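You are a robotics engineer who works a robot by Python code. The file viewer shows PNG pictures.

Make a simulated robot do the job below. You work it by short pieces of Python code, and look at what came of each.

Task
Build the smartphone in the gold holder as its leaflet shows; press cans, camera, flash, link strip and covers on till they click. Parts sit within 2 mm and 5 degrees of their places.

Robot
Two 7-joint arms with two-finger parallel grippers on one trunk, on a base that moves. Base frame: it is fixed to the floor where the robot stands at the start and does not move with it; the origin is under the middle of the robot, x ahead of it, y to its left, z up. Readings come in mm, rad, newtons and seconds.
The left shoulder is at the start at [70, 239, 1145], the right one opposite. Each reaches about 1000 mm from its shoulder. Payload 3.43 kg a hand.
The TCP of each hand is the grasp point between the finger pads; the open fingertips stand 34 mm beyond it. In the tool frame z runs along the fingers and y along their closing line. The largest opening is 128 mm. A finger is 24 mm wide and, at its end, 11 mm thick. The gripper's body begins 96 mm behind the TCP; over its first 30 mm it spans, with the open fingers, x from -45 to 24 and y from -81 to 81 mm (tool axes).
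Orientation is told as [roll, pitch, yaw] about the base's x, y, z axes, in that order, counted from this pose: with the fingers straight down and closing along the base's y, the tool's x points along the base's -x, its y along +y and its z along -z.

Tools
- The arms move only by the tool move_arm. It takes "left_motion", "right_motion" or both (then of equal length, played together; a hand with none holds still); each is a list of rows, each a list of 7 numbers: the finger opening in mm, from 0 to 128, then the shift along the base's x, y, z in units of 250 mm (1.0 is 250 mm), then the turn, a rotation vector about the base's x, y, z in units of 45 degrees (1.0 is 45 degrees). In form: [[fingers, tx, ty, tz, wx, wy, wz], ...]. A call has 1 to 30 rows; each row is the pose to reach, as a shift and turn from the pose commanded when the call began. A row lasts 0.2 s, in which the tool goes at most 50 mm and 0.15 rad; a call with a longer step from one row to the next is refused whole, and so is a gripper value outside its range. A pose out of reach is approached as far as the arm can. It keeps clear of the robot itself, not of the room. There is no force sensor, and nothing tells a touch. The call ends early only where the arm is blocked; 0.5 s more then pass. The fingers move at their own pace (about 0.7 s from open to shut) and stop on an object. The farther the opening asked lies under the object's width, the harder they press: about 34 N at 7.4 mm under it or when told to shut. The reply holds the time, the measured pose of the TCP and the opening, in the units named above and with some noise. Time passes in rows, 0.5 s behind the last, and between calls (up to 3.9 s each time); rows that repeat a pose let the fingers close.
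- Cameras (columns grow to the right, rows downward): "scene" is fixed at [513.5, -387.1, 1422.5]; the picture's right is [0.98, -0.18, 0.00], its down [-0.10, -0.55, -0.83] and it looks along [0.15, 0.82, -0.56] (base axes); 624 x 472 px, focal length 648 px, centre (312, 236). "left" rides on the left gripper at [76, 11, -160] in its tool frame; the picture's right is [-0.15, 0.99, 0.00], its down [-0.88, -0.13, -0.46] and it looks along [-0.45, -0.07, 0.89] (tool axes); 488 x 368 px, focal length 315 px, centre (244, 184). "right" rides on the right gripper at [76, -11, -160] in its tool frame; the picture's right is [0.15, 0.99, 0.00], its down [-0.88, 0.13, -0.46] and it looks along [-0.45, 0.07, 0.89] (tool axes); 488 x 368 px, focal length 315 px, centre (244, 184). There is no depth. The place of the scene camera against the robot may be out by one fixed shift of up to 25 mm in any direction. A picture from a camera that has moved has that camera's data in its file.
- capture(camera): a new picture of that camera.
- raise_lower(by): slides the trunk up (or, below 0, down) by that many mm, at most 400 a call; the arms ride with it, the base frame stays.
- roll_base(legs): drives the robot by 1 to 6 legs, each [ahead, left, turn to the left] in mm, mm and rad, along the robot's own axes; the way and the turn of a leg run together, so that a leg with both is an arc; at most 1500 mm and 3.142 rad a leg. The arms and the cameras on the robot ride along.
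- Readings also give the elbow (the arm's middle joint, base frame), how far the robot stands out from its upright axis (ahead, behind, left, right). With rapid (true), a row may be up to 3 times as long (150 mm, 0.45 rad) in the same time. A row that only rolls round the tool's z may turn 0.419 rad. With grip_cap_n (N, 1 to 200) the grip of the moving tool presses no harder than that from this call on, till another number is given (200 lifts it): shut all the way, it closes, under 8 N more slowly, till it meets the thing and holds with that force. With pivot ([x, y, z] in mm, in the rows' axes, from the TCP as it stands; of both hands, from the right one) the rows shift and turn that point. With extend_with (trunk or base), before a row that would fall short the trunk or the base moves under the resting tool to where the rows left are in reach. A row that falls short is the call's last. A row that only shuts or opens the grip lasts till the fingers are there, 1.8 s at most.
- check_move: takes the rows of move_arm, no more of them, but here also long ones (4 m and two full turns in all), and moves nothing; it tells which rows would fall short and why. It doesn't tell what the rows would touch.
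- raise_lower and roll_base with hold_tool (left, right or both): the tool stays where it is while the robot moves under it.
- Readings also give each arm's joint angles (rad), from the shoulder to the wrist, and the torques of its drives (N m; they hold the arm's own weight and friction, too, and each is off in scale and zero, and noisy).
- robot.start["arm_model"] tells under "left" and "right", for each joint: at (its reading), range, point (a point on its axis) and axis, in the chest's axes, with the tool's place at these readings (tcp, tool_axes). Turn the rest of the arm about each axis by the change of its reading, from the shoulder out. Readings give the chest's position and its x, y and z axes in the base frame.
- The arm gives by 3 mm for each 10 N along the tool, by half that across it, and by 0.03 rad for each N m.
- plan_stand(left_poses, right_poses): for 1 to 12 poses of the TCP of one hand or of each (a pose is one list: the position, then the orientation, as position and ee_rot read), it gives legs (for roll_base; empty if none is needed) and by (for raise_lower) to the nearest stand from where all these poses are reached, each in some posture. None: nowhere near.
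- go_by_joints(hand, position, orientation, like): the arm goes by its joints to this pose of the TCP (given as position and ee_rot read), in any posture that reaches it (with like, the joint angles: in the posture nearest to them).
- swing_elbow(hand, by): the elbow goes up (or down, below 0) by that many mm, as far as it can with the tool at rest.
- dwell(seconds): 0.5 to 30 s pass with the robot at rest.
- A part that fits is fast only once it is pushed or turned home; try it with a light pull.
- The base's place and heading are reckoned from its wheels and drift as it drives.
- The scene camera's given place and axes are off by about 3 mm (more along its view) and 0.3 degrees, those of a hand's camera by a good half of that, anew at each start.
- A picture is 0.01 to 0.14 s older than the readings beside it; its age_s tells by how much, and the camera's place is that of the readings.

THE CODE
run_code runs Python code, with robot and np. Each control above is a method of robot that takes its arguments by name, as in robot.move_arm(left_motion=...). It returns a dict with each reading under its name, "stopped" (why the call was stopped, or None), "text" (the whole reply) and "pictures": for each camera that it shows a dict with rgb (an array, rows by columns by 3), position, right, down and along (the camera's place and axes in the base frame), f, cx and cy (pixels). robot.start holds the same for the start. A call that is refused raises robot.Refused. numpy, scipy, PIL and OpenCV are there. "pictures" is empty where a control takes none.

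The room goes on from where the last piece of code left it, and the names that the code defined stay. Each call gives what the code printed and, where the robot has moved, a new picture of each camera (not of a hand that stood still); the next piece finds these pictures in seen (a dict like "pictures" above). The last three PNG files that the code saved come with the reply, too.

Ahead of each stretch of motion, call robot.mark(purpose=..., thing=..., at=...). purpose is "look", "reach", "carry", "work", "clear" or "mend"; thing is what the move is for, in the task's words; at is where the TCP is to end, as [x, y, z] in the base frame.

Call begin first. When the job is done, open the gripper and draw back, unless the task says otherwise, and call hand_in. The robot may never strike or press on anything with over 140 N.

Request:
begin()

```text
The code runs in /workdir/runs/start0.
t: 0.0
left_position: [475.6, 493.5, 1068.4]
left_ee_rot: [0.0, 0.001, -0.001]
left_finger_gap: 128.2
left_joint angles: [1.553, 1.307, -1.084, 1.913, 1.731, -2.011, 0.641]
left_joint torques: [14.61, -0.24, 9.9, -0.17, -0.11, -0.14, -0.03]
left_elbow: [208.4, 645.2, 1157.3]
right_position: [362.1, -27.5, 1126.1]
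right_ee_rot: [-0.002, 0.002, 0.001]
right_finger_gap: 128.1
right_joint angles: [1.765, 0.253, -1.059, 2.187, -1.073, 1.895, -1.075]
right_joint torques: [23.23, 1.07, 8.04, -3.85, 0.04, 0.37, 0.06]
right_elbow: [481.3, -320.9, 1243.1]
trunk travel left (down, up): [-625.0, 315.0]
robot x, y, heading: [2.1, -1.2, 0.001]
stands out: [567.0, 299.0, 725.0, 399.0]
chest position: [3.6, 1.3, 1144.6]
chest axes: [[1.0, 0.0, -0.0034], [0.0, 1.0, -0.0018], [0.0034, 0.0018, 1.0]]
at 0 s; pictures: scene, right, left
```

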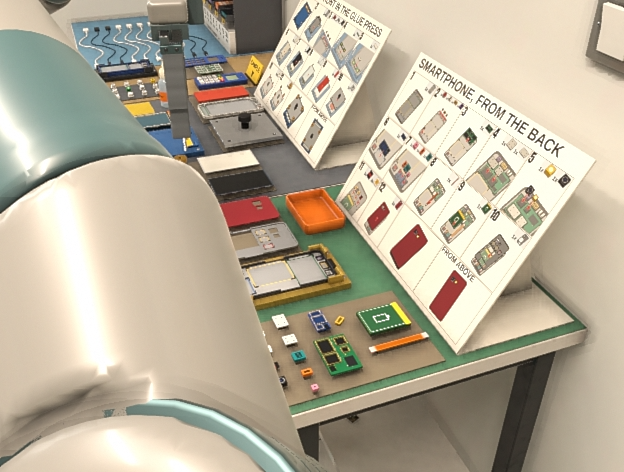

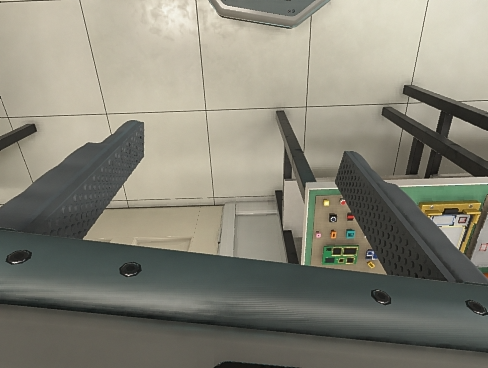

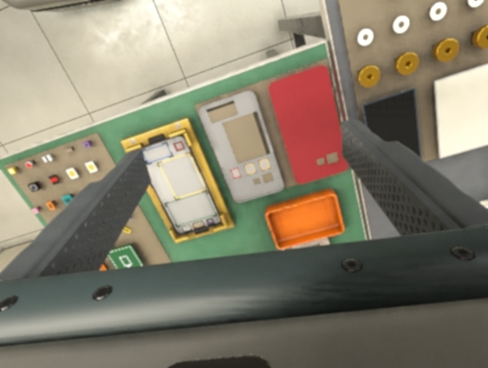

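```python
from PIL import Image
import cv2, pickle
print(robot.start.keys())
for k,p in robot.start['pictures'].items():
    print(k,{a:(np.round(b,4) if a!='rgb' else b.shape) for a,b in p.items()})
print(robot.start['arm_model'])
def up(p,box,s,name):
    im=Image.fromarray(p['rgb'] if isinstance(p,dict) else p).crop(box)
    im=im.resize((int(im.width*s),int(im.height*s)),Image.LANCZOS); im.save(name); return im
S=robot.start['pictures']
up(S['scene'],(330,40,610,360),4,'a.png')
up(S['scene'],(190,130,470,420),4,'b.png')
up(S['left'],(0,30,380,290),3.5,'c.png')
```

```text
dict_keys(['stopped', 'text', 't', 'left_position', 'left_ee_rot', 'left_finger_gap', 'left_joint angles', 'left_joint torques', 'left_elbow', 'right_position', 'right_ee_rot', 'right_finger_gap', 'right_joint angles', 'right_joint torques', 'right_elbow', 'trunk travel left (down, up)', 'robot x, y, heading', 'stands out', 'chest position', 'chest axes', 'pictures', 'arm_model'])
scene {'position': array([ 513.5, -387.1, 1422.5]), 'right': array([ 0.9834, -0.1812,  0.    ]), 'down': array([-0.1009, -0.5478, -0.8305]), 'along': array([ 0.1505,  0.8167, -0.5571]), 'f': np.float64(648.4), 'cx': np.float64(312.0), 'cy': np.float64(236.0), 'age_s': np.float64(0.059), 'rgb': (472, 624, 3)}
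right {'position': array([ 285. ,  -38.2, 1287.4]), 'right': array([-0.1459,  0.9893, -0.0014]), 'down': array([0.8812, 0.1306, 0.4543]), 'along': array([ 0.4496,  0.065 , -0.8909]), 'f': np.float64(315.1), 'cx': np.float64(244.0), 'cy': np.float64(184.0), 'age_s': np.float64(0.028), 'rgb': (368, 488, 3)}
left {'position': array([ 399.6,  504.9, 1227.3]), 'right': array([ 1.454e-01,  9.893e-01, -6.000e-04]), 'down': array([ 0.8816, -0.1292,  0.454 ]), 'along': array([ 0.4492, -0.0666, -0.891 ]), 'f': np.float64(315.1), 'cx': np.float64(244.0), 'cy': np.float64(184.0), 'age_s': np.float64(0.032), 'rgb': (368, 488, 3)}
{'left': {'at': [1.55317, 1.30673, -1.08437, 1.91253, 1.73189, -2.01149, 0.64054], 'range': [[-1.15192, 2.96706], [-0.40143, 2.56563], [-2.56563, 2.56563], [0.03491, 2.51327], [-2.86234, 2.86234], [-2.00713, 2.00713], [-3.00197, 3.00197]], 'point': [[66.1, 161.3, 0.9], [66.1, 237.4, 1.0], [99.6, 361.5, 0.8], [206.0, 643.4, 15.0], [301.3, 612.2, 66.2], [466.7, 488.2, 164.4], [467.0, 488.4, 109.4]], 'axis': [[0.0, -1.0, -0.0018], [0.0142, -0.0018, 0.9999], [-0.2611, -0.9653, 0.002], [0.4387, -0.1205, -0.8905], [-0.7227, 0.5417, -0.4293], [-0.5975, -0.8018, -0.0057], [-0.0059, -0.0028, 1.0]], 'slides': [False, False, False, False, False, False, False], 'tcp': [468.1, 488.9, -71.6], 'tool_axes': [[-1.0, 0.0, -0.0059], [0.0, 1.0, 0.0028], [0.0059, 0.0028, -1.0]]}, 'right': {'at': [1.76505, 0.25325, -1.05854, 2.18655, -1.07303, 1.89613, -1.07565], 'range': [[-1.15192, 2.96706], [-0.40143, 2.56563], [-2.56563, 2.56563], [0.03491, 2.51327], [-2.86234, 2.86234], [-2.00713, 2.00713], [-3.00197, 3.00197]], 'point': [[66.1, -165.3, 0.3], [66.1, -241.5, 0.2], [188.1, -273.7, 24.5], [476.6, -321.5, 98.6], [455.4, -222.5, 147.9], [352.0, -31.9, 220.9], [352.3, -31.7, 165.9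]], 'axis': [[0.0, -1.0, -0.0018], [0.1964, 0.0017, -0.9805], [0.9492, -0.2509, 0.1897], [-0.2917, -0.4759, 0.8297], [-0.452, 0.833, 0.319], [-0.88, -0.475, -0.0064], [0.0059, 0.0024, -1.0]], 'slides': [False, False, False, False, False, False, False], 'tcp': [353.4, -31.3, -15.1], 'tool_axes': [[-1.0, 0.0001, -0.0059], [0.0001, 1.0, 0.0024], [0.0059, 0.0024, -1.0]]}}
at 0 s; pictures: a.png, b.png, c.png
```

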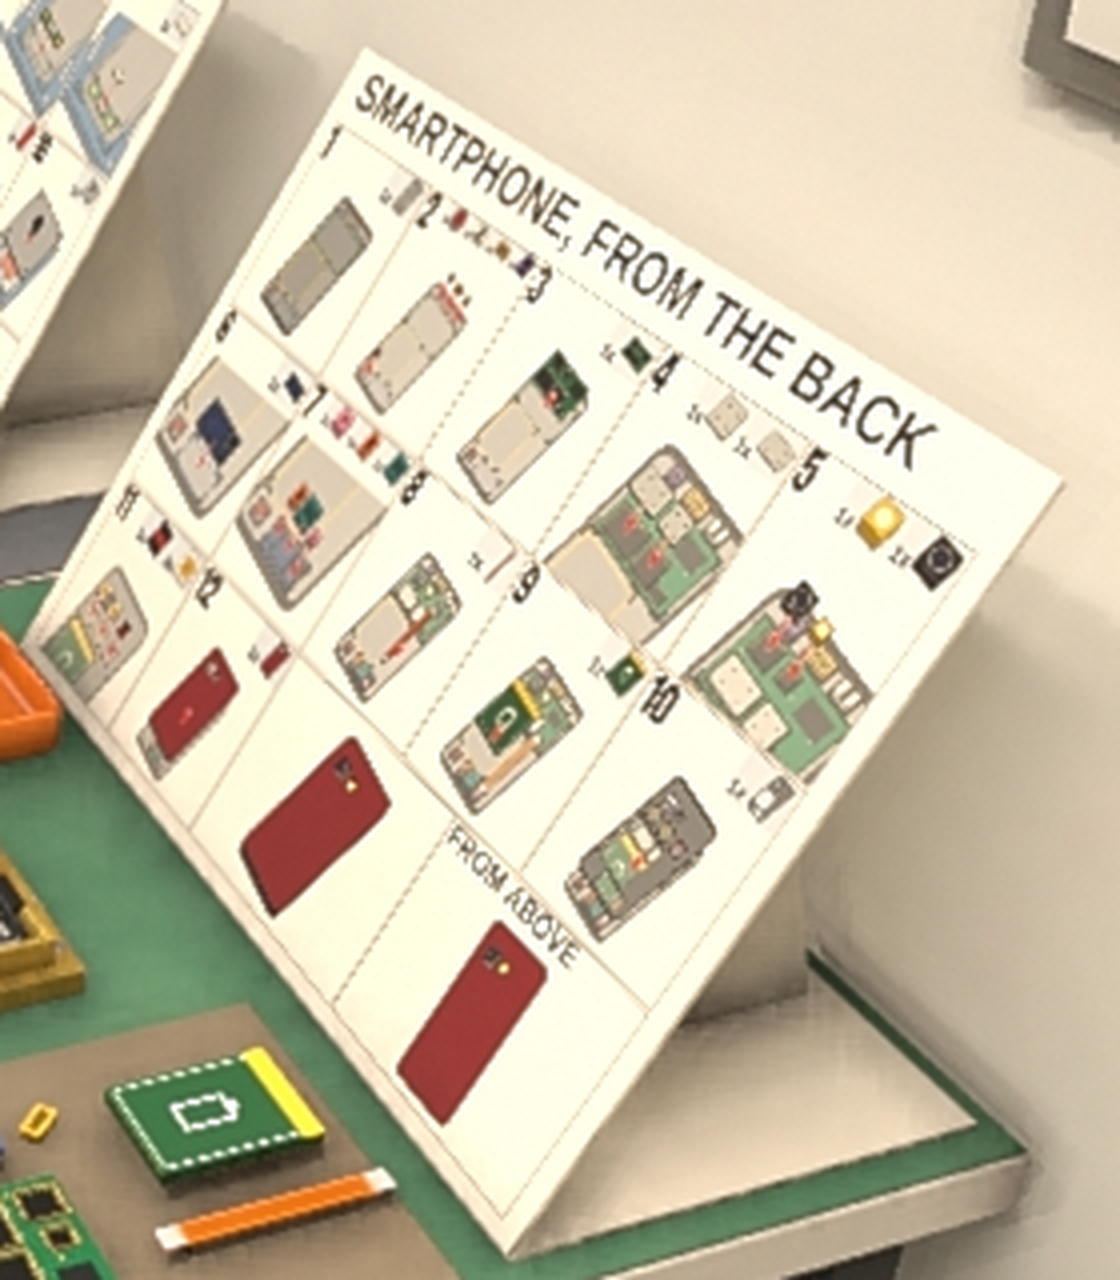

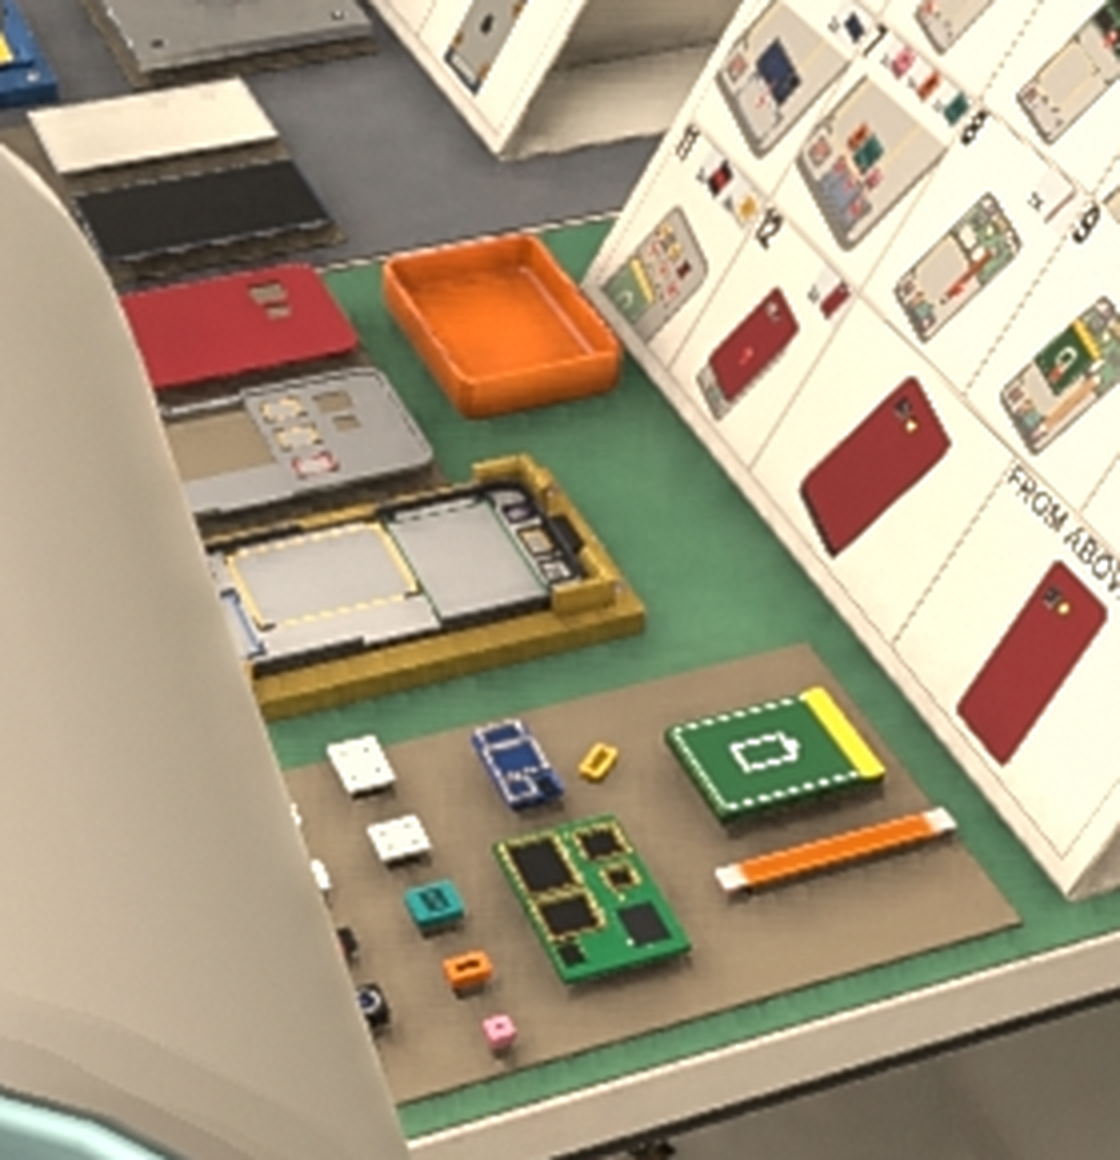

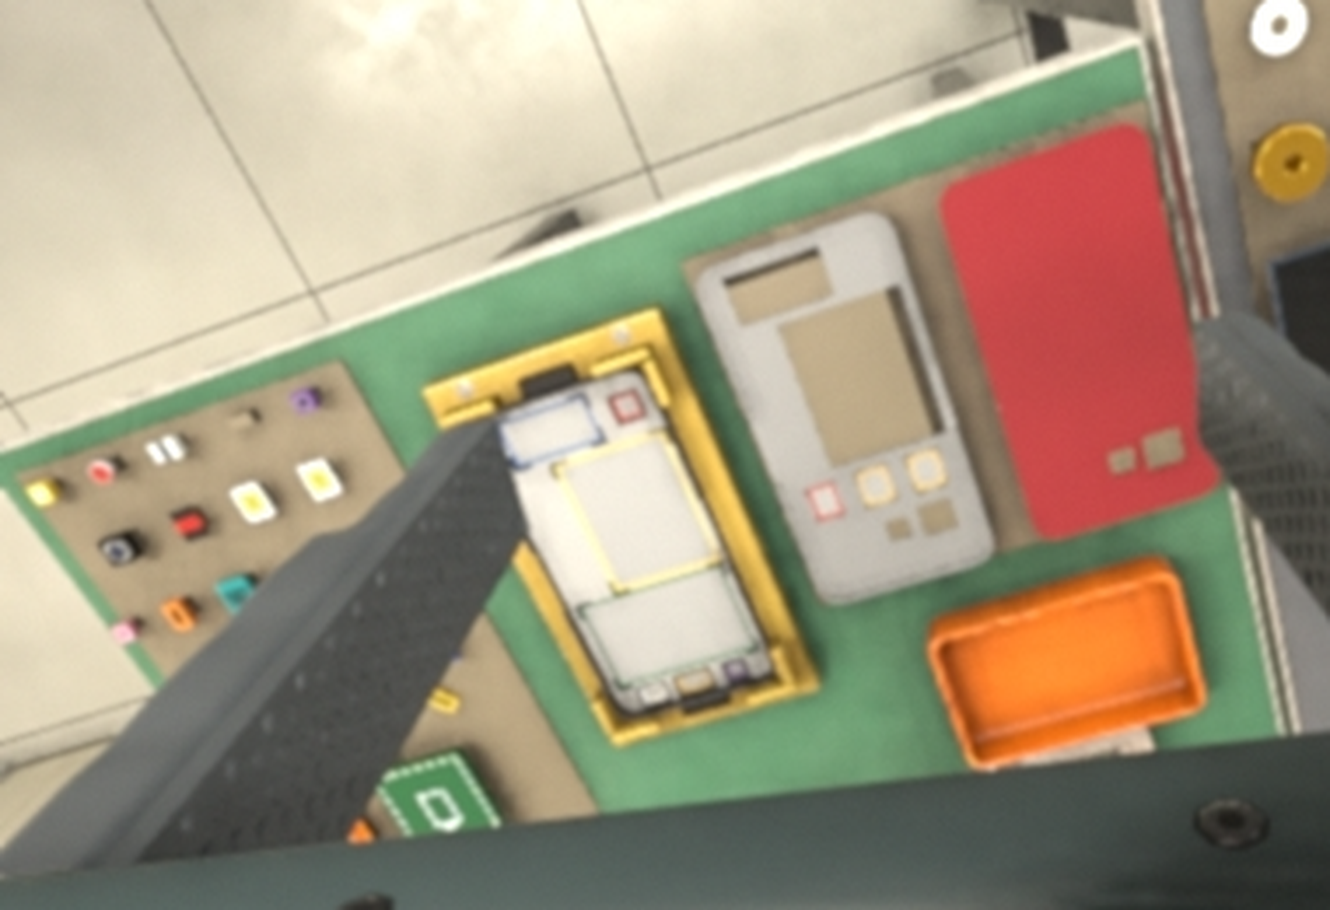

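```python
from scipy.spatial.transform import Rotation as Rot
np.set_printoptions(precision=2,suppress=True,linewidth=150)
def ray(p,u,v):
    d=np.array(p['along'])+np.array(p['right'])*(u-p['cx'])/p['f']+np.array(p['down'])*(v-p['cy'])/p['f']
    return np.array(p['position'],float),d/np.linalg.norm(d)
def onz(p,u,v,z):
    o,d=ray(p,u,v); return o+d*(z-o[2])/d[2]
def proj(p,X):
    X=np.asarray(X,float)-np.array(p['position'])
    z=X@np.array(p['along'])
    return np.stack([p['cx']+p['f']*(X@np.array(p['right']))/z,p['cy']+p['f']*(X@np.array(p['down']))/z],-1)
def tri(obs):
    A=np.zeros((3,3));b=np.zeros(3);R=[]
    for p,u,v in obs:
        o,d=ray(p,u,v);M=np.eye(3)-np.outer(d,d);A+=M;b+=M@o;R.append((o,M))
    X=np.linalg.solve(A,b)
    return X,[round(float(np.linalg.norm(M@(X-o))),2) for o,M in R]
def cap(c,n=1):
    ps=[]
    for i in range(n):
        r=robot.capture(camera=c); ps.append(r['pictures'][c])
    p=dict(ps[-1]); 
    p['rgb']=np.mean([q['rgb'].astype(np.float32) for q in ps],0).round().astype(np.uint8)
    for k in ['position','right','down','along']: p[k]=np.mean([q[k] for q in ps],0)
    p['r']={k:v for k,v in r.items() if k!='pictures'}
    p['sd']=np.std([q['position'] for q in ps],0)
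    return p
r=robot.capture(camera='right'); print(r['text'])
R0=cap('right',6);L0=cap('left',6);S0=cap('scene',6)
print(R0['position'],R0['sd'],L0['position'],L0['sd'],R0['r'].get('t'))
up(R0,(295,170,488,290),6,'a.png')
print(tri([(S0,190+499/4,130+1030/4),(L0,125/3.5,30+632/3.5)]))
print(tri([(S0,190+467/4,130+966/4),(L0,178/3.5,30+613/3.5)]))
print(tri([(S0,190+268/4,130+295/4),(L0,1163/3.5,30+448/3.5)]))
```

```text
taken
[ 285.   -38.2 1287.4] [0. 0. 0.] [ 399.6  504.9 1227.3] [0. 0. 0.] None
(array([610.41, 157.74, 823.69]), [7.69, 7.69])
(array([604.85, 184.97, 824.45]), [8.18, 8.18])
(array([589.68, 603.49, 823.46]), [8.05, 8.05])
at 0 s; pictures: a.png
```

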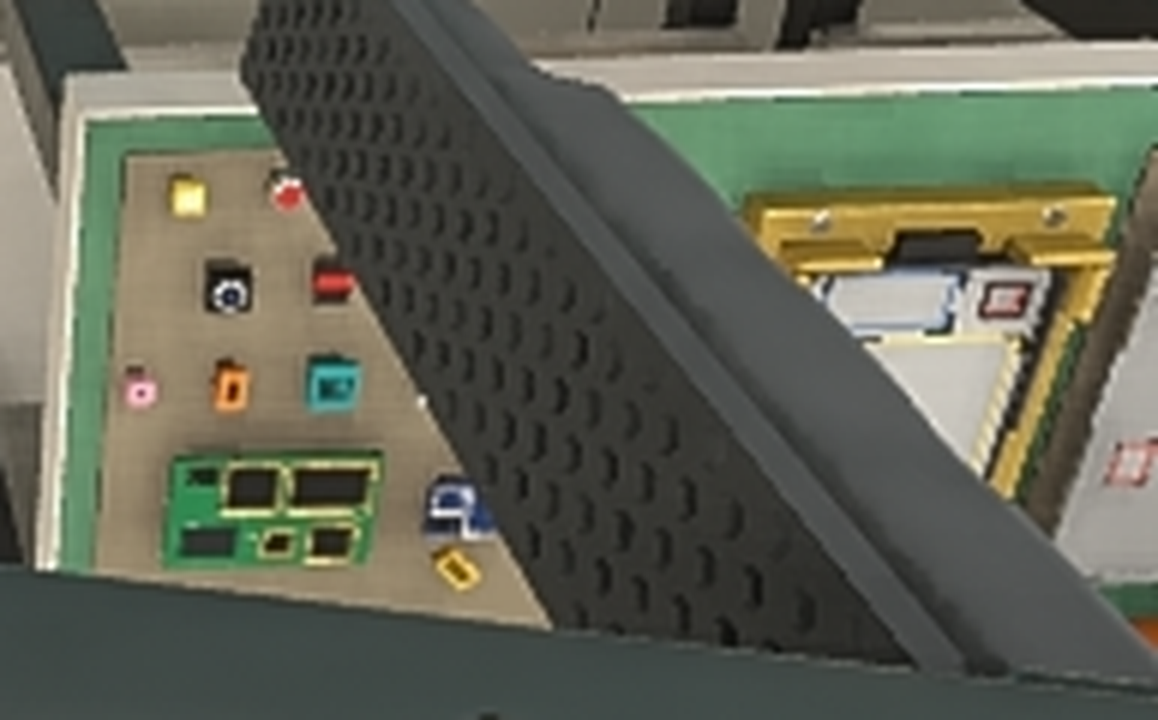

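```python
def Rp(x,y): return (R0,295+x/6,170+y/6)
def Lp(x,y): return (L0,x/3.5,30+y/3.5)
def Sp(x,y): return (S0,190+x/4,130+y/4)
pts={'pink':[Rp(141,392),Lp(125,632),Sp(499,1027)],'orange':[Rp(232,389),Lp(178,613),Sp(467,964)],'teal':[Rp(333,387),Lp(236,594),Sp(434,898)],
'cam':[Rp(230,295),Lp(119,549),Sp(367,999)],'flash':[Rp(188,198),Lp(42,492)],'vib':[Rp(288,193),Lp(102,471)],'redsq':[Rp(1003,300),Lp(626,406)],'screw':[Rp(822,219),Lp(465,389)],'screw2':[Rp(1056,214),Lp(620,334)],'yel':[Rp(457,569),Lp(443,700),Sp(598,760)]}
for k,o in pts.items():
    X,e=tri(o[:2]); print(k,X,e)
    if len(o)>2:
        oo,d=ray(*o[2]); w=X-oo; print('   scene offset',w-d*(w@d))
def ortho(p,x0,x1,y0,y1,z,s=3,name=None,grid=None):
    # top view: up = +x, left = +y
    xs=x1-(np.arange(int((x1-x0)*s))+.5)/s; ys=y1-(np.arange(int((y1-y0)*s))+.5)/s
    X=np.stack(list(np.meshgrid(xs,ys,indexing='ij'))+[np.full((len(xs),len(ys)),z)],-1)
    uv=(proj(p,X)-0.5).astype(np.float32)
    im=cv2.remap(p['rgb'],uv[...,0],uv[...,1],cv2.INTER_CUBIC)
    if grid:
        for x in np.arange(np.ceil(x0/grid)*grid,x1,grid):
            r=int(round((x1-x)*s)); cv2.line(im,(0,r),(10,r),(255,0,255),1); cv2.putText(im,'%d'%x,(12,r+4),0,0.4,(255,0,255),1)
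        for y in np.arange(np.ceil(y0/grid)*grid,y1,grid):
            c=int(round((y1-y)*s)); cv2.line(im,(c,0),(c,10),(255,0,255),1); cv2.putText(im,'%d'%y,(c-12,22),0,0.4,(255,0,255),1)
    if name: Image.fromarray(im).save(name)
    return im
ortho(L0,420,800,100,700,830,2,'a.png',50)
ortho(S0,420,900,100,700,830,2,'b.png',50);
```

```text
pink [608.88 147.98 812.01] [0.92, 0.92]
   scene offset [ -9.04 -12.93 -13.45]
orange [603.26 175.25 812.13] [1.2, 1.2]
   scene offset [ -9.52 -12.87 -13.99]
teal [597.24 205.08 813.3 ] [1.18, 1.18]
   scene offset [ -9.92 -12.44 -14.21]
cam [569.18 164.75 813.4 ] [1.28, 1.28]
   scene offset [-10.38 -13.32 -13.8 ]
flash [539.58 144.12 812.06] [0.95, 0.95]
vib [534.22 172.65 811.49] [0.74, 0.74]
redsq [537.32 392.93 813.8 ] [0.89, 0.89]
screw [521.24 330.72 810.39] [0.04, 0.04]
screw2 [508.65 397.05 811.16] [0.46, 0.46]
yel [668.7  271.83 804.54] [0.48, 0.48]
   scene offset [ -7.45 -11.2  -14.44]
at 0 s; pictures: a.png, b.png
```

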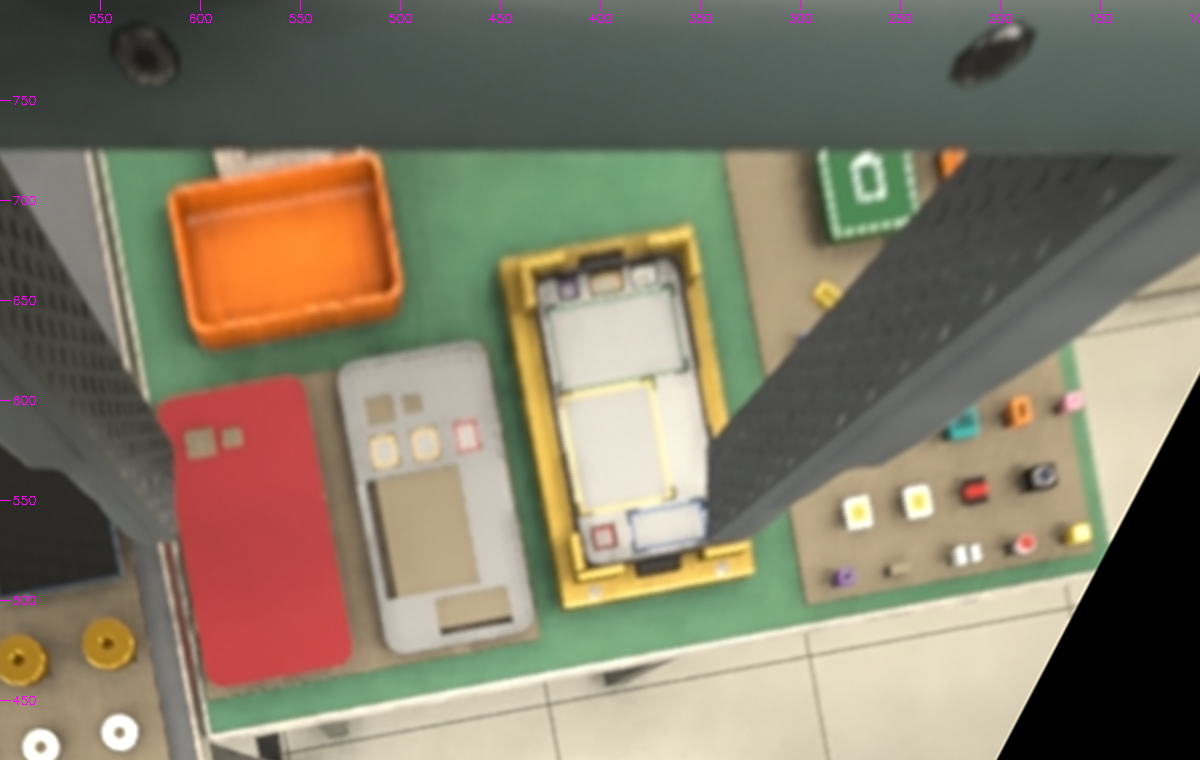

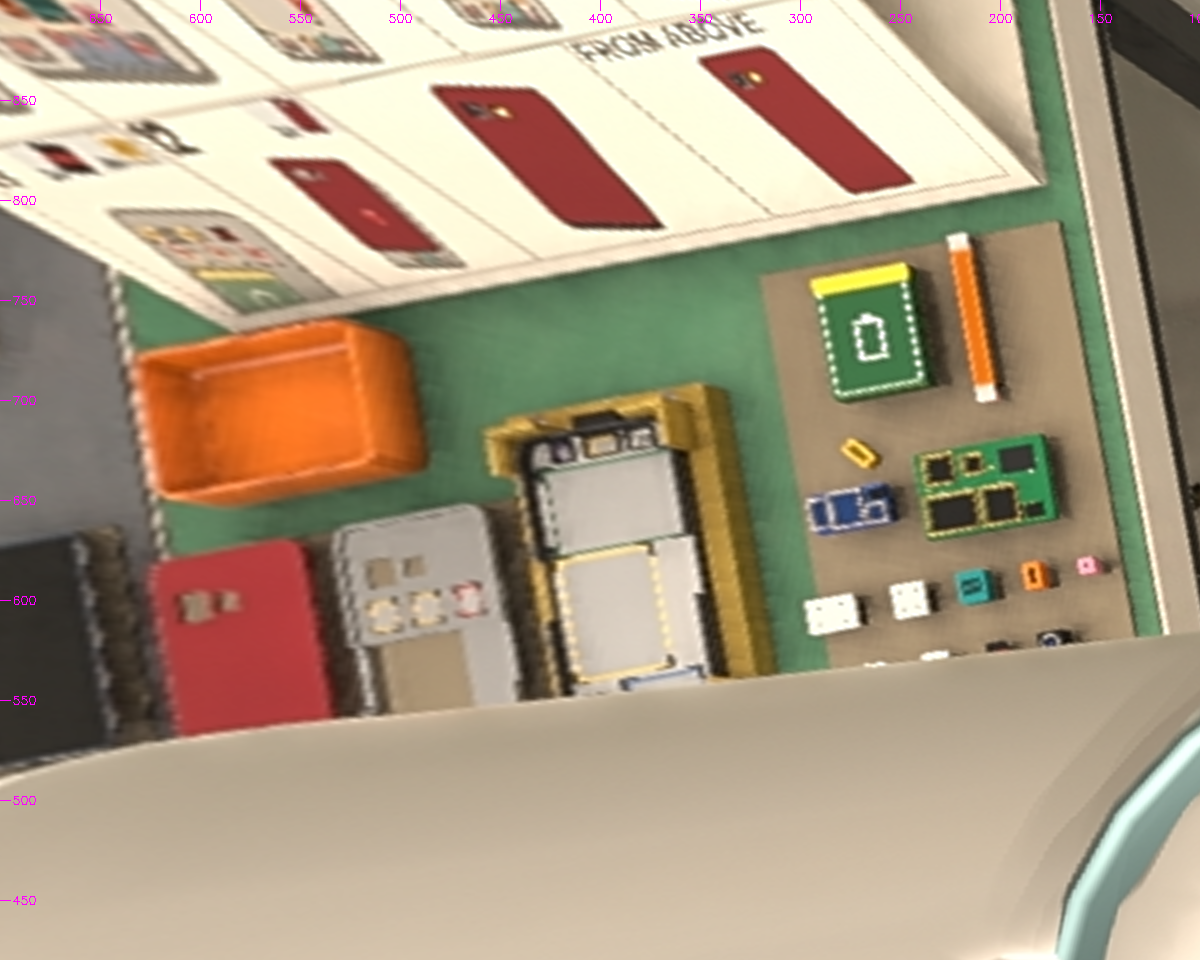

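```python
S1=cap('scene',16)
src=np.float32([[330+363/4,40+47/4],[330+1066/4,40+480/4],[330+513/4,40+1256/4],[190+585/4,130+290/4]])-0.5
dst=np.float32([[20,20],[1620,20],[1620,1160],[20,1160]])
H=cv2.getPerspectiveTransform(src,dst)
im=cv2.warpPerspective(S1['rgb'],H,(1640,1180),flags=cv2.INTER_LANCZOS4)
Image.fromarray(im).save('a.png')
print(np.abs(S1['rgb'].astype(int)-S0['rgb']).mean())
```

```text
0.31326959293060985
at 0 s; pictures: a.png
```

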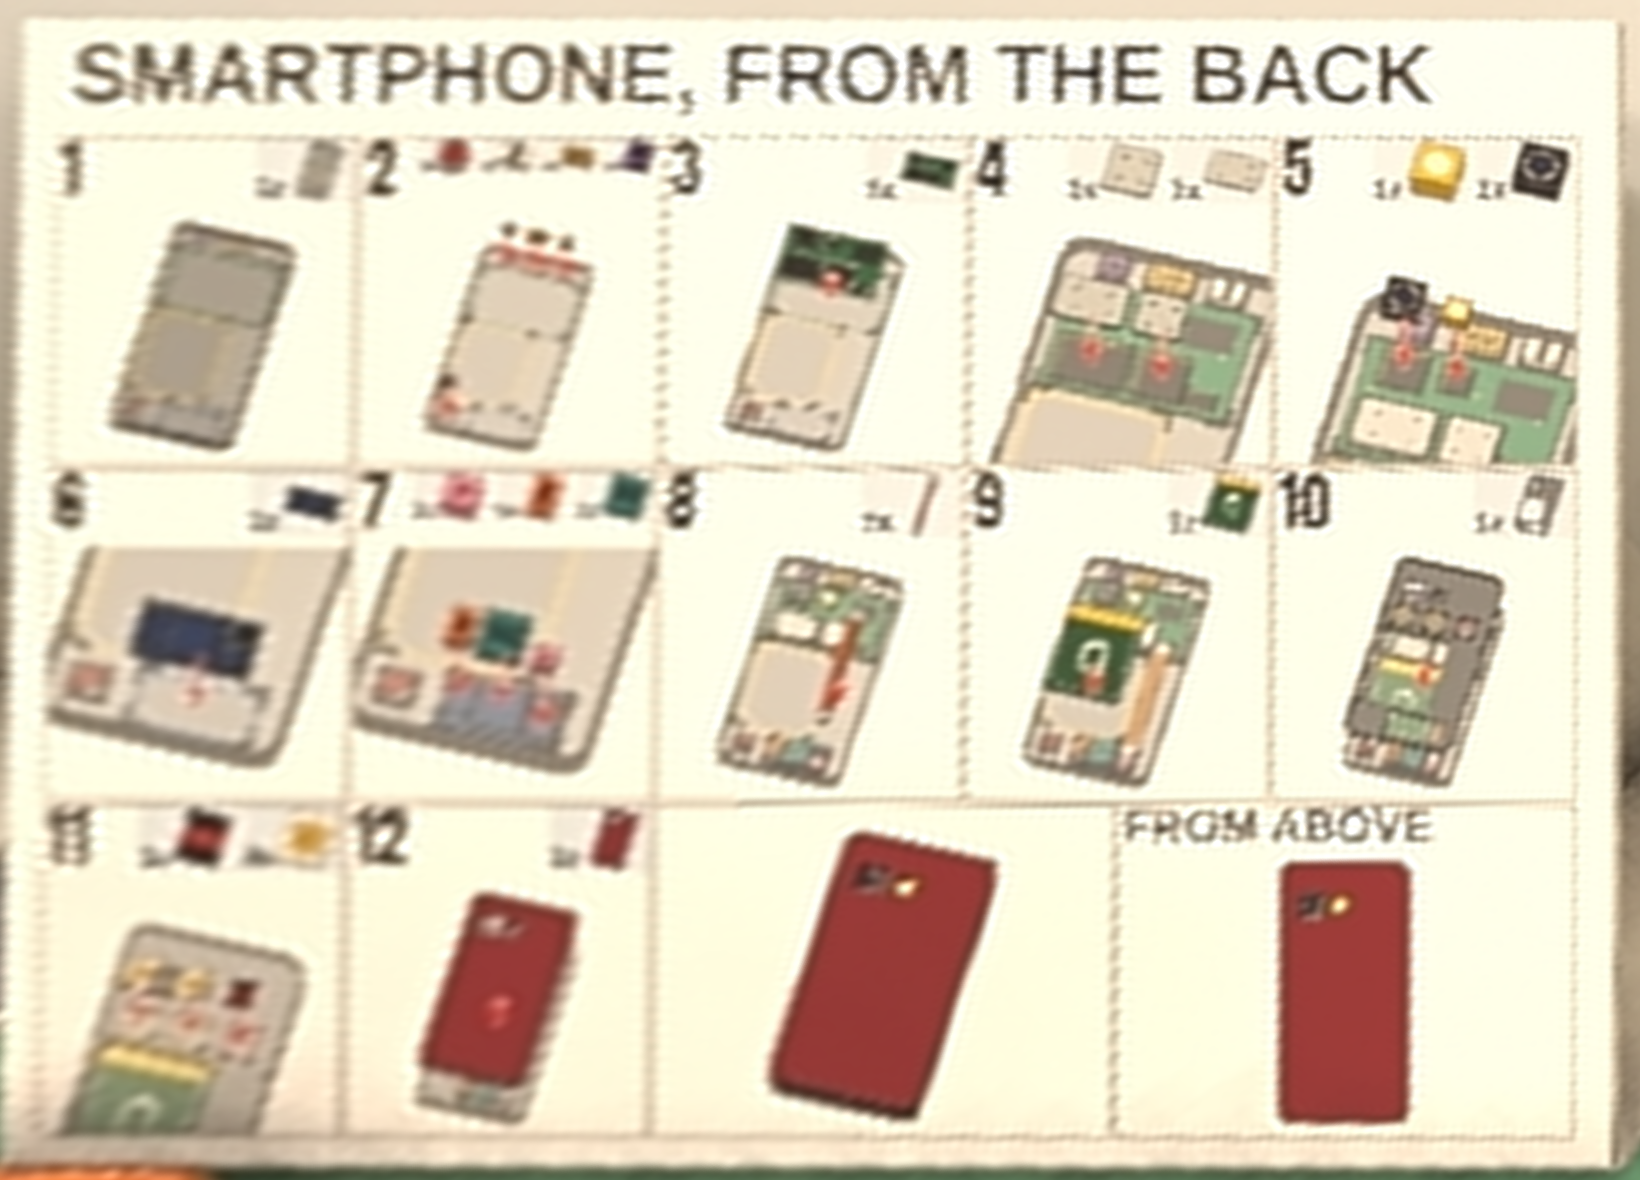

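```python
import time
t0=time.time()
fr=[robot.capture(camera='left')['pictures']['left']['rgb'].astype(np.float32) for i in range(24)]
print(time.time()-t0, np.std(fr,0).mean())
m=np.mean(fr,0)
def wiener(m,sig,k=0.003):
    pad=16
    a=np.pad(m,((pad,pad),(pad,pad),(0,0)),mode='reflect')
    fy=np.fft.fftfreq(a.shape[0])[:,None];fx=np.fft.fftfreq(a.shape[1])[None]
    Hh=np.exp(-2*np.pi**2*sig**2*(fx**2+fy**2))
    G=(Hh/(Hh**2+k)*(1+k))[...,None]
    return np.fft.ifft2(np.fft.fft2(a,axes=(0,1))*G,axes=(0,1)).real[pad:-pad,pad:-pad]
ims=[]
for s in [0,0.7,0.9,1.1]:
    w=np.clip(wiener(m,s),0,255).astype(np.uint8)
    ims.append(np.array(up(w,(0,115,200,245),4,'t.png')))
Image.fromarray(np.vstack([np.hstack(ims[:2]),np.hstack(ims[2:])])).save('a.png')
import os; os.remove('t.png')
```

```text
6.587129592895508 5.5765324
at 0 s; pictures: a.png
```

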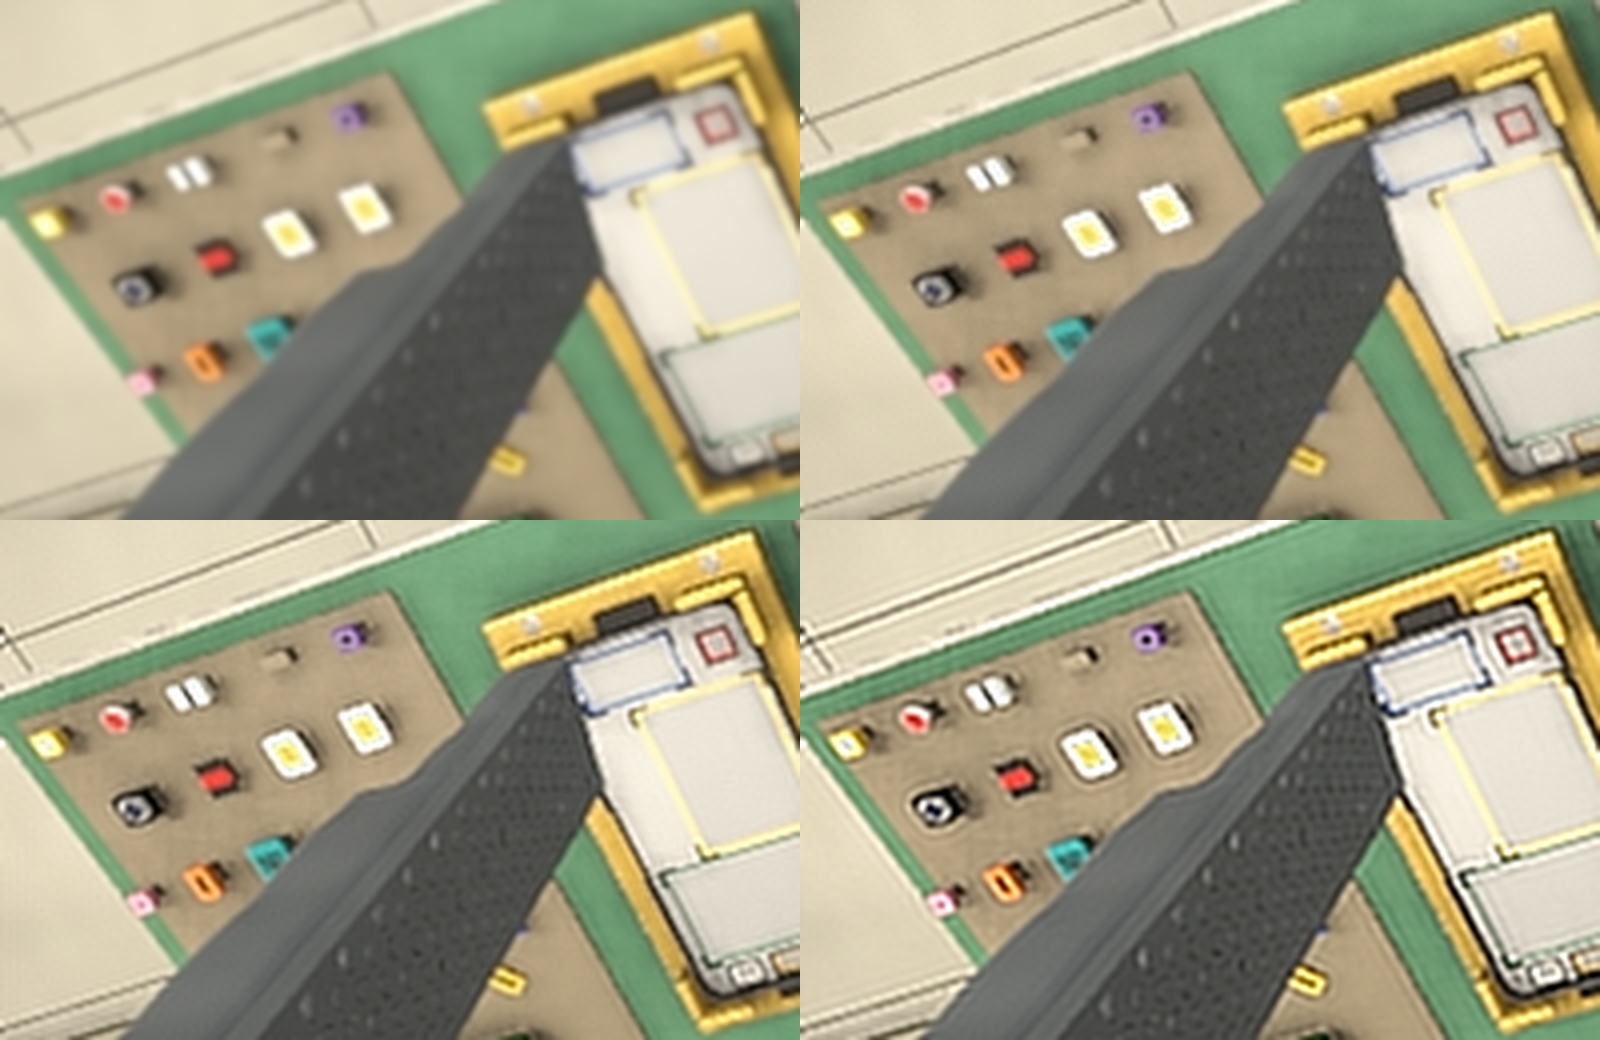

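```python
from scipy.optimize import least_squares
# scene shift
obs=[(tri(o[:2])[0],o[2]) for o in pts.values() if len(o)>2]
obs.append((onz(L0,1163/3.5,30+448/3.5,812),Sp(268,295)))
obs.append((onz(L0,826/3.5,30+502/3.5,812),Sp(314,463)))
def f(s): return np.concatenate([proj(S0,X-s)-np.array(o[1:]) for X,o in obs])
s=least_squares(f,np.zeros(3)); print(s.x,s.fun)
SOFF=s.x
def fixS(p):
    q=dict(p); q['position']=np.array(p['position'])+SOFF; return q
S1f=fixS(S1)
c=src+0.5
BR=onz(S1f,*c[2],803);BL=onz(S1f,*c[3],803);print(BR,BL,np.linalg.norm(BR-BL))
e=(BL-BR)/np.linalg.norm(BL-BR)
for B,cc in [(BR,c[1]),(BL,c[0])]:
    o,d=ray(S1f,*cc); T=o+d*((B-o)@e)/(d@e); print(T,T-B,np.linalg.norm(T-B))
R00=np.diag([-1.,1,-1])
def Rm(rpy): return Rot.from_euler('xyz',rpy).as_matrix()@R00
for h in ['left','right']:
    p=robot.start['pictures'][h];R=Rm(robot.start[h+'_ee_rot'])
    print(R.T@(p['position']-np.array(robot.start[h+'_position'])),np.round(R.T@np.array([p['right'],p['down'],p['along']]).T,4).T.tolist())
print(robot.start['left_position'],robot.start['left_ee_rot'],robot.start['pictures']['left']['position'].tolist(),robot.start['pictures']['left']['along'].tolist())
```

```text
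[-11.73 -25.7   -0.82] [ 0.21 -0.69  0.01 -0.01 -0.16  0.27 -0.06  0.04  0.52  0.29 -0.49 -0.15 -0.18  0.33]
[810.96 177.84 803.  ] [733.38 595.76 803.  ] 425.0651788815669
[ 959.9   205.49 1066.98] [148.94  27.65 263.98] 304.35515662219893
[ 880.16  623.01 1068.59] [146.78  27.25 265.59] 304.67105070115696
[  76.17   11.32 -158.82] [[-0.1444, 0.9894, 0.0005], [-0.8813, -0.1283, -0.4549], [-0.4502, -0.0662, 0.8906]]
[  77.43  -10.95 -161.12] [[0.1449, 0.9894, -0.0003], [-0.8804, 0.1288, -0.4563], [-0.4514, 0.0663, 0.8899]]
[475.6, 493.5, 1068.4] [0.0, 0.001, -0.001] [399.6, 504.9, 1227.3] [0.4492, -0.0666, -0.891]
at 0 s; pictures: none, as the robot has not moved
```

```python
TH=np.radians(10.5)
RT=Rot.from_euler('z',TH).as_matrix()   # table -> base
def B(p): return RT@np.asarray(p,float)
def T(p): return RT.T@np.asarray(p,float)
def Rtool(yaw=0,pitch=0,roll=0):
    # degrees, table frame; pitch>0 = fingers point forward
    return RT@Rot.from_euler('xyz',[roll,-pitch,yaw],degrees=True).as_matrix()@R00
cmd={h:dict(p=np.array(robot.start[h+'_position'],float),R=R00.copy(),g=128.) for h in ['left','right']}
LOG=[]
def path(h,wps,vmax=40,wmax=0.12,nmin=2,blend=True):
    # wps: list of (pos base, R, gap); smooth path through the way points
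    P=[cmd[h]['p']]+[np.asarray(w[0],float) for w in wps];Rs=[cmd[h]['R']]+[w[1] for w in wps];G=[cmd[h]['g']]+[w[2] for w in wps]
    rv=[Rot.from_matrix(r@Rs[0].T).as_rotvec() for r in Rs]
    Q=np.array([np.r_[g,p-P[0],v] for g,p,v in zip(G,P,rv)])
    d=np.array([max(np.linalg.norm(Q[i+1,1:4]-Q[i,1:4])/vmax,np.linalg.norm(Q[i+1,4:]-Q[i,4:])/wmax,1e-3) for i in range(len(wps))])
    s=np.r_[0,np.cumsum(d)]
    n=int(max(nmin,np.ceil(s[-1]*1.3+0.5)))
    t=np.linspace(0,1,401);v=np.minimum(1,np.minimum(t,1-t)/0.22+0.02);c=np.r_[0,np.cumsum((v[1:]+v[:-1])/2)];c/=c[-1]
    ss=np.interp(np.arange(1,n+1)/n,t,c)*s[-1]
    from scipy.interpolate import PchipInterpolator
    if len(wps)>1 and blend: return PchipInterpolator(s,Q)(ss)
    return np.stack([np.interp(ss,s,Q[:,k]) for k in range(7)],1)
def torows(Q): 
    return [[float(np.clip(q[0],0,128))]+(q[1:4]/250).tolist()+(q[4:]/(np.pi/4)).tolist() for q in Q]
def report(r,h='left'):
    p=np.array(r[h+'_position']);R=Rm(r[h+'_ee_rot'])
    print(h,'t',r['t'],'T',T(p),'err',T(p-cmd[h]['p']),'roterr(deg)',np.degrees(T(Rot.from_matrix(R@cmd[h]['R'].T).as_rotvec())),'gap',r[h+'_finger_gap'],'stopped',r['stopped'])
def run(Ql=None,Qr=None,quiet=False,**kw):
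    global last
    if Ql is not None and Qr is not None:
        n=max(len(Ql),len(Qr)); Ql=np.vstack([Ql]+[Ql[-1:]]*(n-len(Ql)));Qr=np.vstack([Qr]+[Qr[-1:]]*(n-len(Qr)))
    a={}
    if Ql is not None:a['left_motion']=torows(Ql)
    if Qr is not None:a['right_motion']=torows(Qr)
    r=robot.move_arm(**a,**kw); last=r
    for h,Q in [('left',Ql),('right',Qr)]:
        if Q is None: continue
        cmd[h]['p']=cmd[h]['p']+Q[-1,1:4];cmd[h]['R']=Rot.from_rotvec(Q[-1,4:]).as_matrix()@cmd[h]['R'];cmd[h]['g']=float(Q[-1,0])
        if not quiet: report(r,h)
    LOG.append(dict(cmd={h:dict(cmd[h]) for h in cmd},r={k:v for k,v in r.items() if k!='pictures'}))
    if r['stopped']: print(r['text'])
    return r
CAMT={h:(Rm(robot.start[h+'_ee_rot']).T@(robot.start['pictures'][h]['position']-np.array(robot.start[h+'_position'])),Rm(robot.start[h+'_ee_rot']).T@np.array([robot.start['pictures'][h][k] for k in ['right','down','along']]).T) for h in ['left','right']}
def camat(h,p,R):
    t,A=CAMT[h];A=R@A
    return dict(position=p+R@t,right=A[:,0],down=A[:,1],along=A[:,2],f=315.1,cx=244,cy=184)
def leaf(a,b): # a 0..1 from left, b 0..1 from top
    return B([981-151*b,452-425*a,1067-264*b])
def sim(pv,Rv):
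    c=camat('left',pv,Rv)
    d=np.float32([proj(c,leaf(*ab)) for ab in [(0,0),(1,0),(1,1),(0,1)]])
    o=cv2.warpPerspective(im,cv2.getPerspectiveTransform(dst,d),(488,368))
    o[255:]//=3
    u=proj(c,pv+Rv@np.array([0,0,34]));cv2.circle(o,(int(u[0]),int(u[1])),15,(0,0,255),2)
    return o[::-1,::-1]
Image.fromarray(np.hstack([sim(B([838,240,1041]),Rtool(8,35)),sim(B([850,250,1045]),Rtool(8,42)),sim(B([830,250,1020]),Rtool(8,42))])).save('a.png')
Q=path('left',[(B([838,240,1041]),Rtool(8,38),20)]);print(len(Q))
print(robot.check_move(left_motion=torows(Q))['text'])
```

```text
12
every row is in reach
at 0 s; pictures: scene, a.png
```

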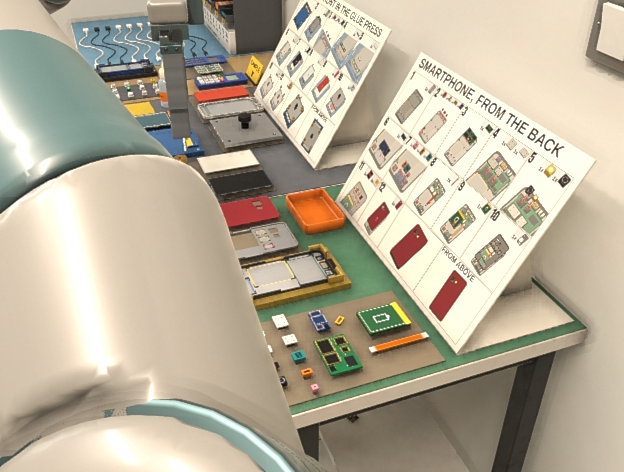

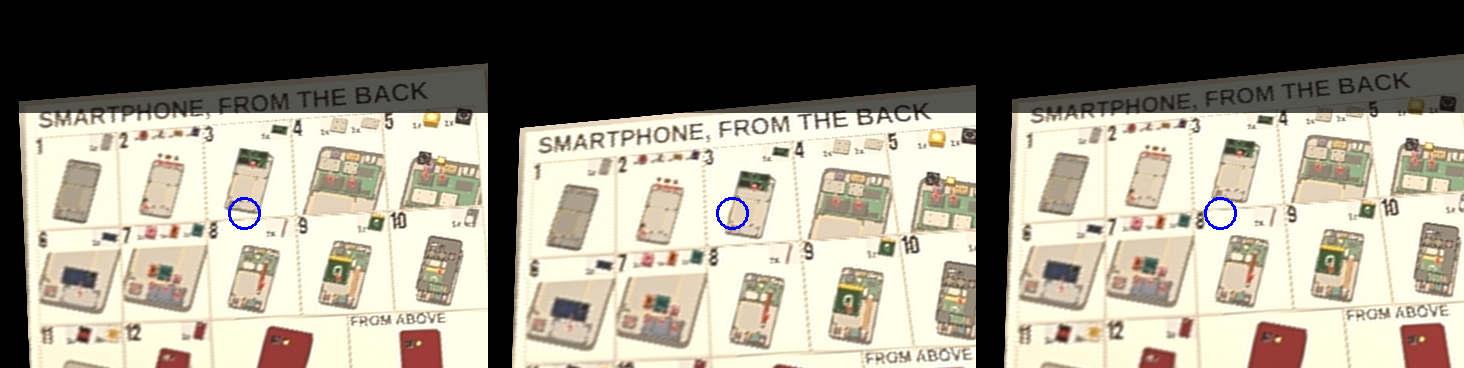

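```python
def capL(n=16,sig=0.9,k=0.003):
    ps=[robot.capture(camera='left')['pictures']['left'] for i in range(n)]
    m=np.mean([q['rgb'].astype(np.float32) for q in ps],0)
    p=dict(ps[-1]);p['raw']=m;p['rgb']=np.clip(wiener(m,sig,k),0,255).round().astype(np.uint8)
    p['cmd']=dict(cmd['left']);p['tcp']=np.array(last['left_position']);p['R']=Rm(last['left_ee_rot']);p['gap']=last['left_finger_gap']
    p['rd']={k:v for k,v in last.items() if k!='pictures'}
    V.append(p);p['id']=len(V)-1
    return p
V=[]
tgt=B([850,258,1036])
robot.mark(purpose='look',thing='leaflet',at=tgt.tolist())
Ql=path('left',[(tgt,Rtool(0,39),20)])
Qr=path('right',[(cmd['right']['p']+np.array([-10,-30,-190]),R00,128)],vmax=22)
r=run(Ql,Qr);print(r['text'])
v=capL()
Image.fromarray(v['rgb'][:270][::-1,::-1]).resize((488*3,270*3),Image.LANCZOS).save('a.png')
```

```text
left t 4.2 T [ 846.86  256.67 1036.  ] err [-3.14 -1.33  0.  ] roterr(deg) [-0.36  0.09  0.16] gap 20.2 stopped None
right t 4.2 T [ 333.62 -121.63  937.3 ] err [-2.11 -0.93  1.2 ] roterr(deg) [-0.09  0.13  0.06] gap 128.1 stopped None
t: 4.2
left_position: [785.9, 406.7, 1036.0]
left_ee_rot: [-0.008, -0.679, 0.191]
left_finger_gap: 20.2
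left_joint angles: [1.447, 0.885, -1.159, 1.583, 0.991, -1.414, 0.813]
left_joint torques: [25.17, 1.37, 11.1, 1.9, -0.58, 0.37, -0.08]
left_elbow: [364.9, 550.7, 1119.3]
right_position: [350.2, -58.8, 937.3]
right_ee_rot: [-0.002, 0.002, 0.001]
right_finger_gap: 128.1
right_joint angles: [1.597, 0.384, -1.485, 2.456, -1.484, 1.614, -1.066]
right_joint torques: [23.6, 0.46, 7.68, -1.81, 0.13, 0.42, 0.1]
right_elbow: [479.8, -369.8, 1157.3]
left joints allow a turn about the tool's z of: [4.014, -3.84]
right joints allow a turn about the tool's z of: [4.014, -1.92]
trunk travel left (down, up): [-625.0, 315.0]
robot x, y, heading: [2.1, -1.2, 0.001]
stands out: [820.0, 299.0, 637.0, 443.0]
chest position: [4.3, 2.9, 1144.5]
chest axes: [[1.0, 0.0, -0.0041], [0.0, 1.0, -0.0011], [0.0041, 0.0011, 1.0]]
at 4 s; pictures: scene, right, left, a.png
```

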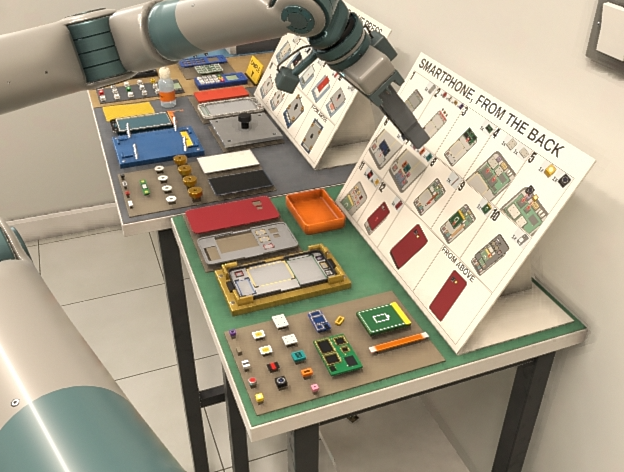

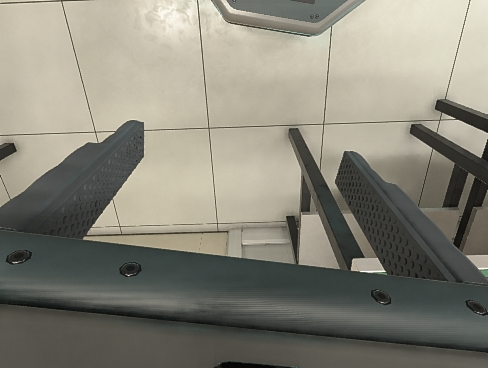

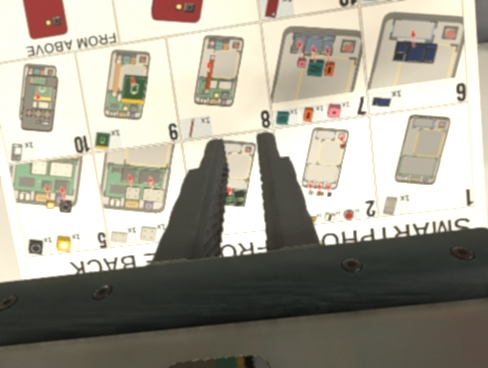

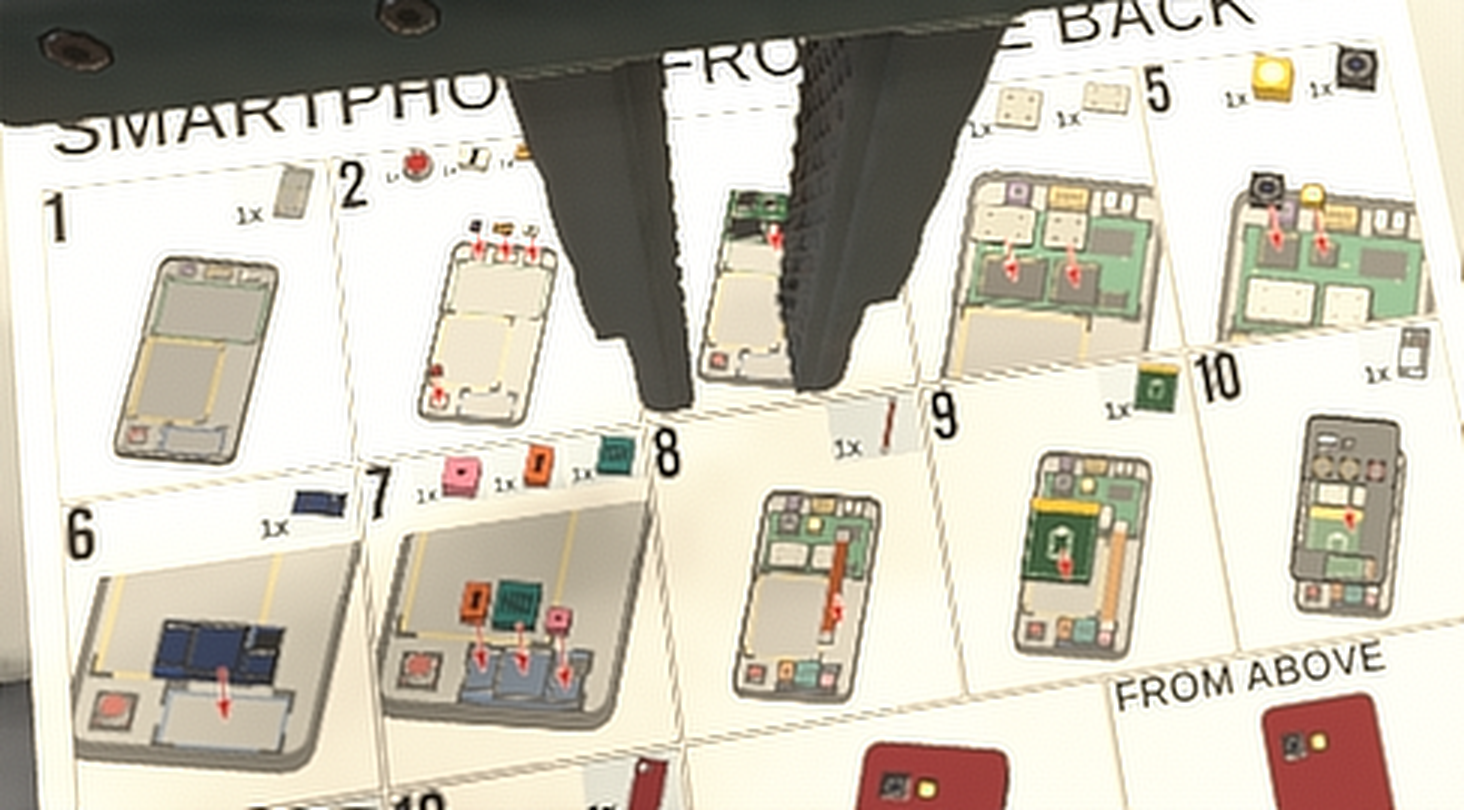

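```python
v=capL(32,0.9,0.002)
f=v['rgb'][:270][::-1,::-1].copy()
up(f,(10,40,230,270),6.5,'a.png')
up(f,(230,5,488,245),6,'b.png')
S2=fixS(cap('scene',8))
up(S2,(205,230,445,420),6.5,'c.png');
```

```text
at 4 s; pictures: a.png, b.png, c.png
```

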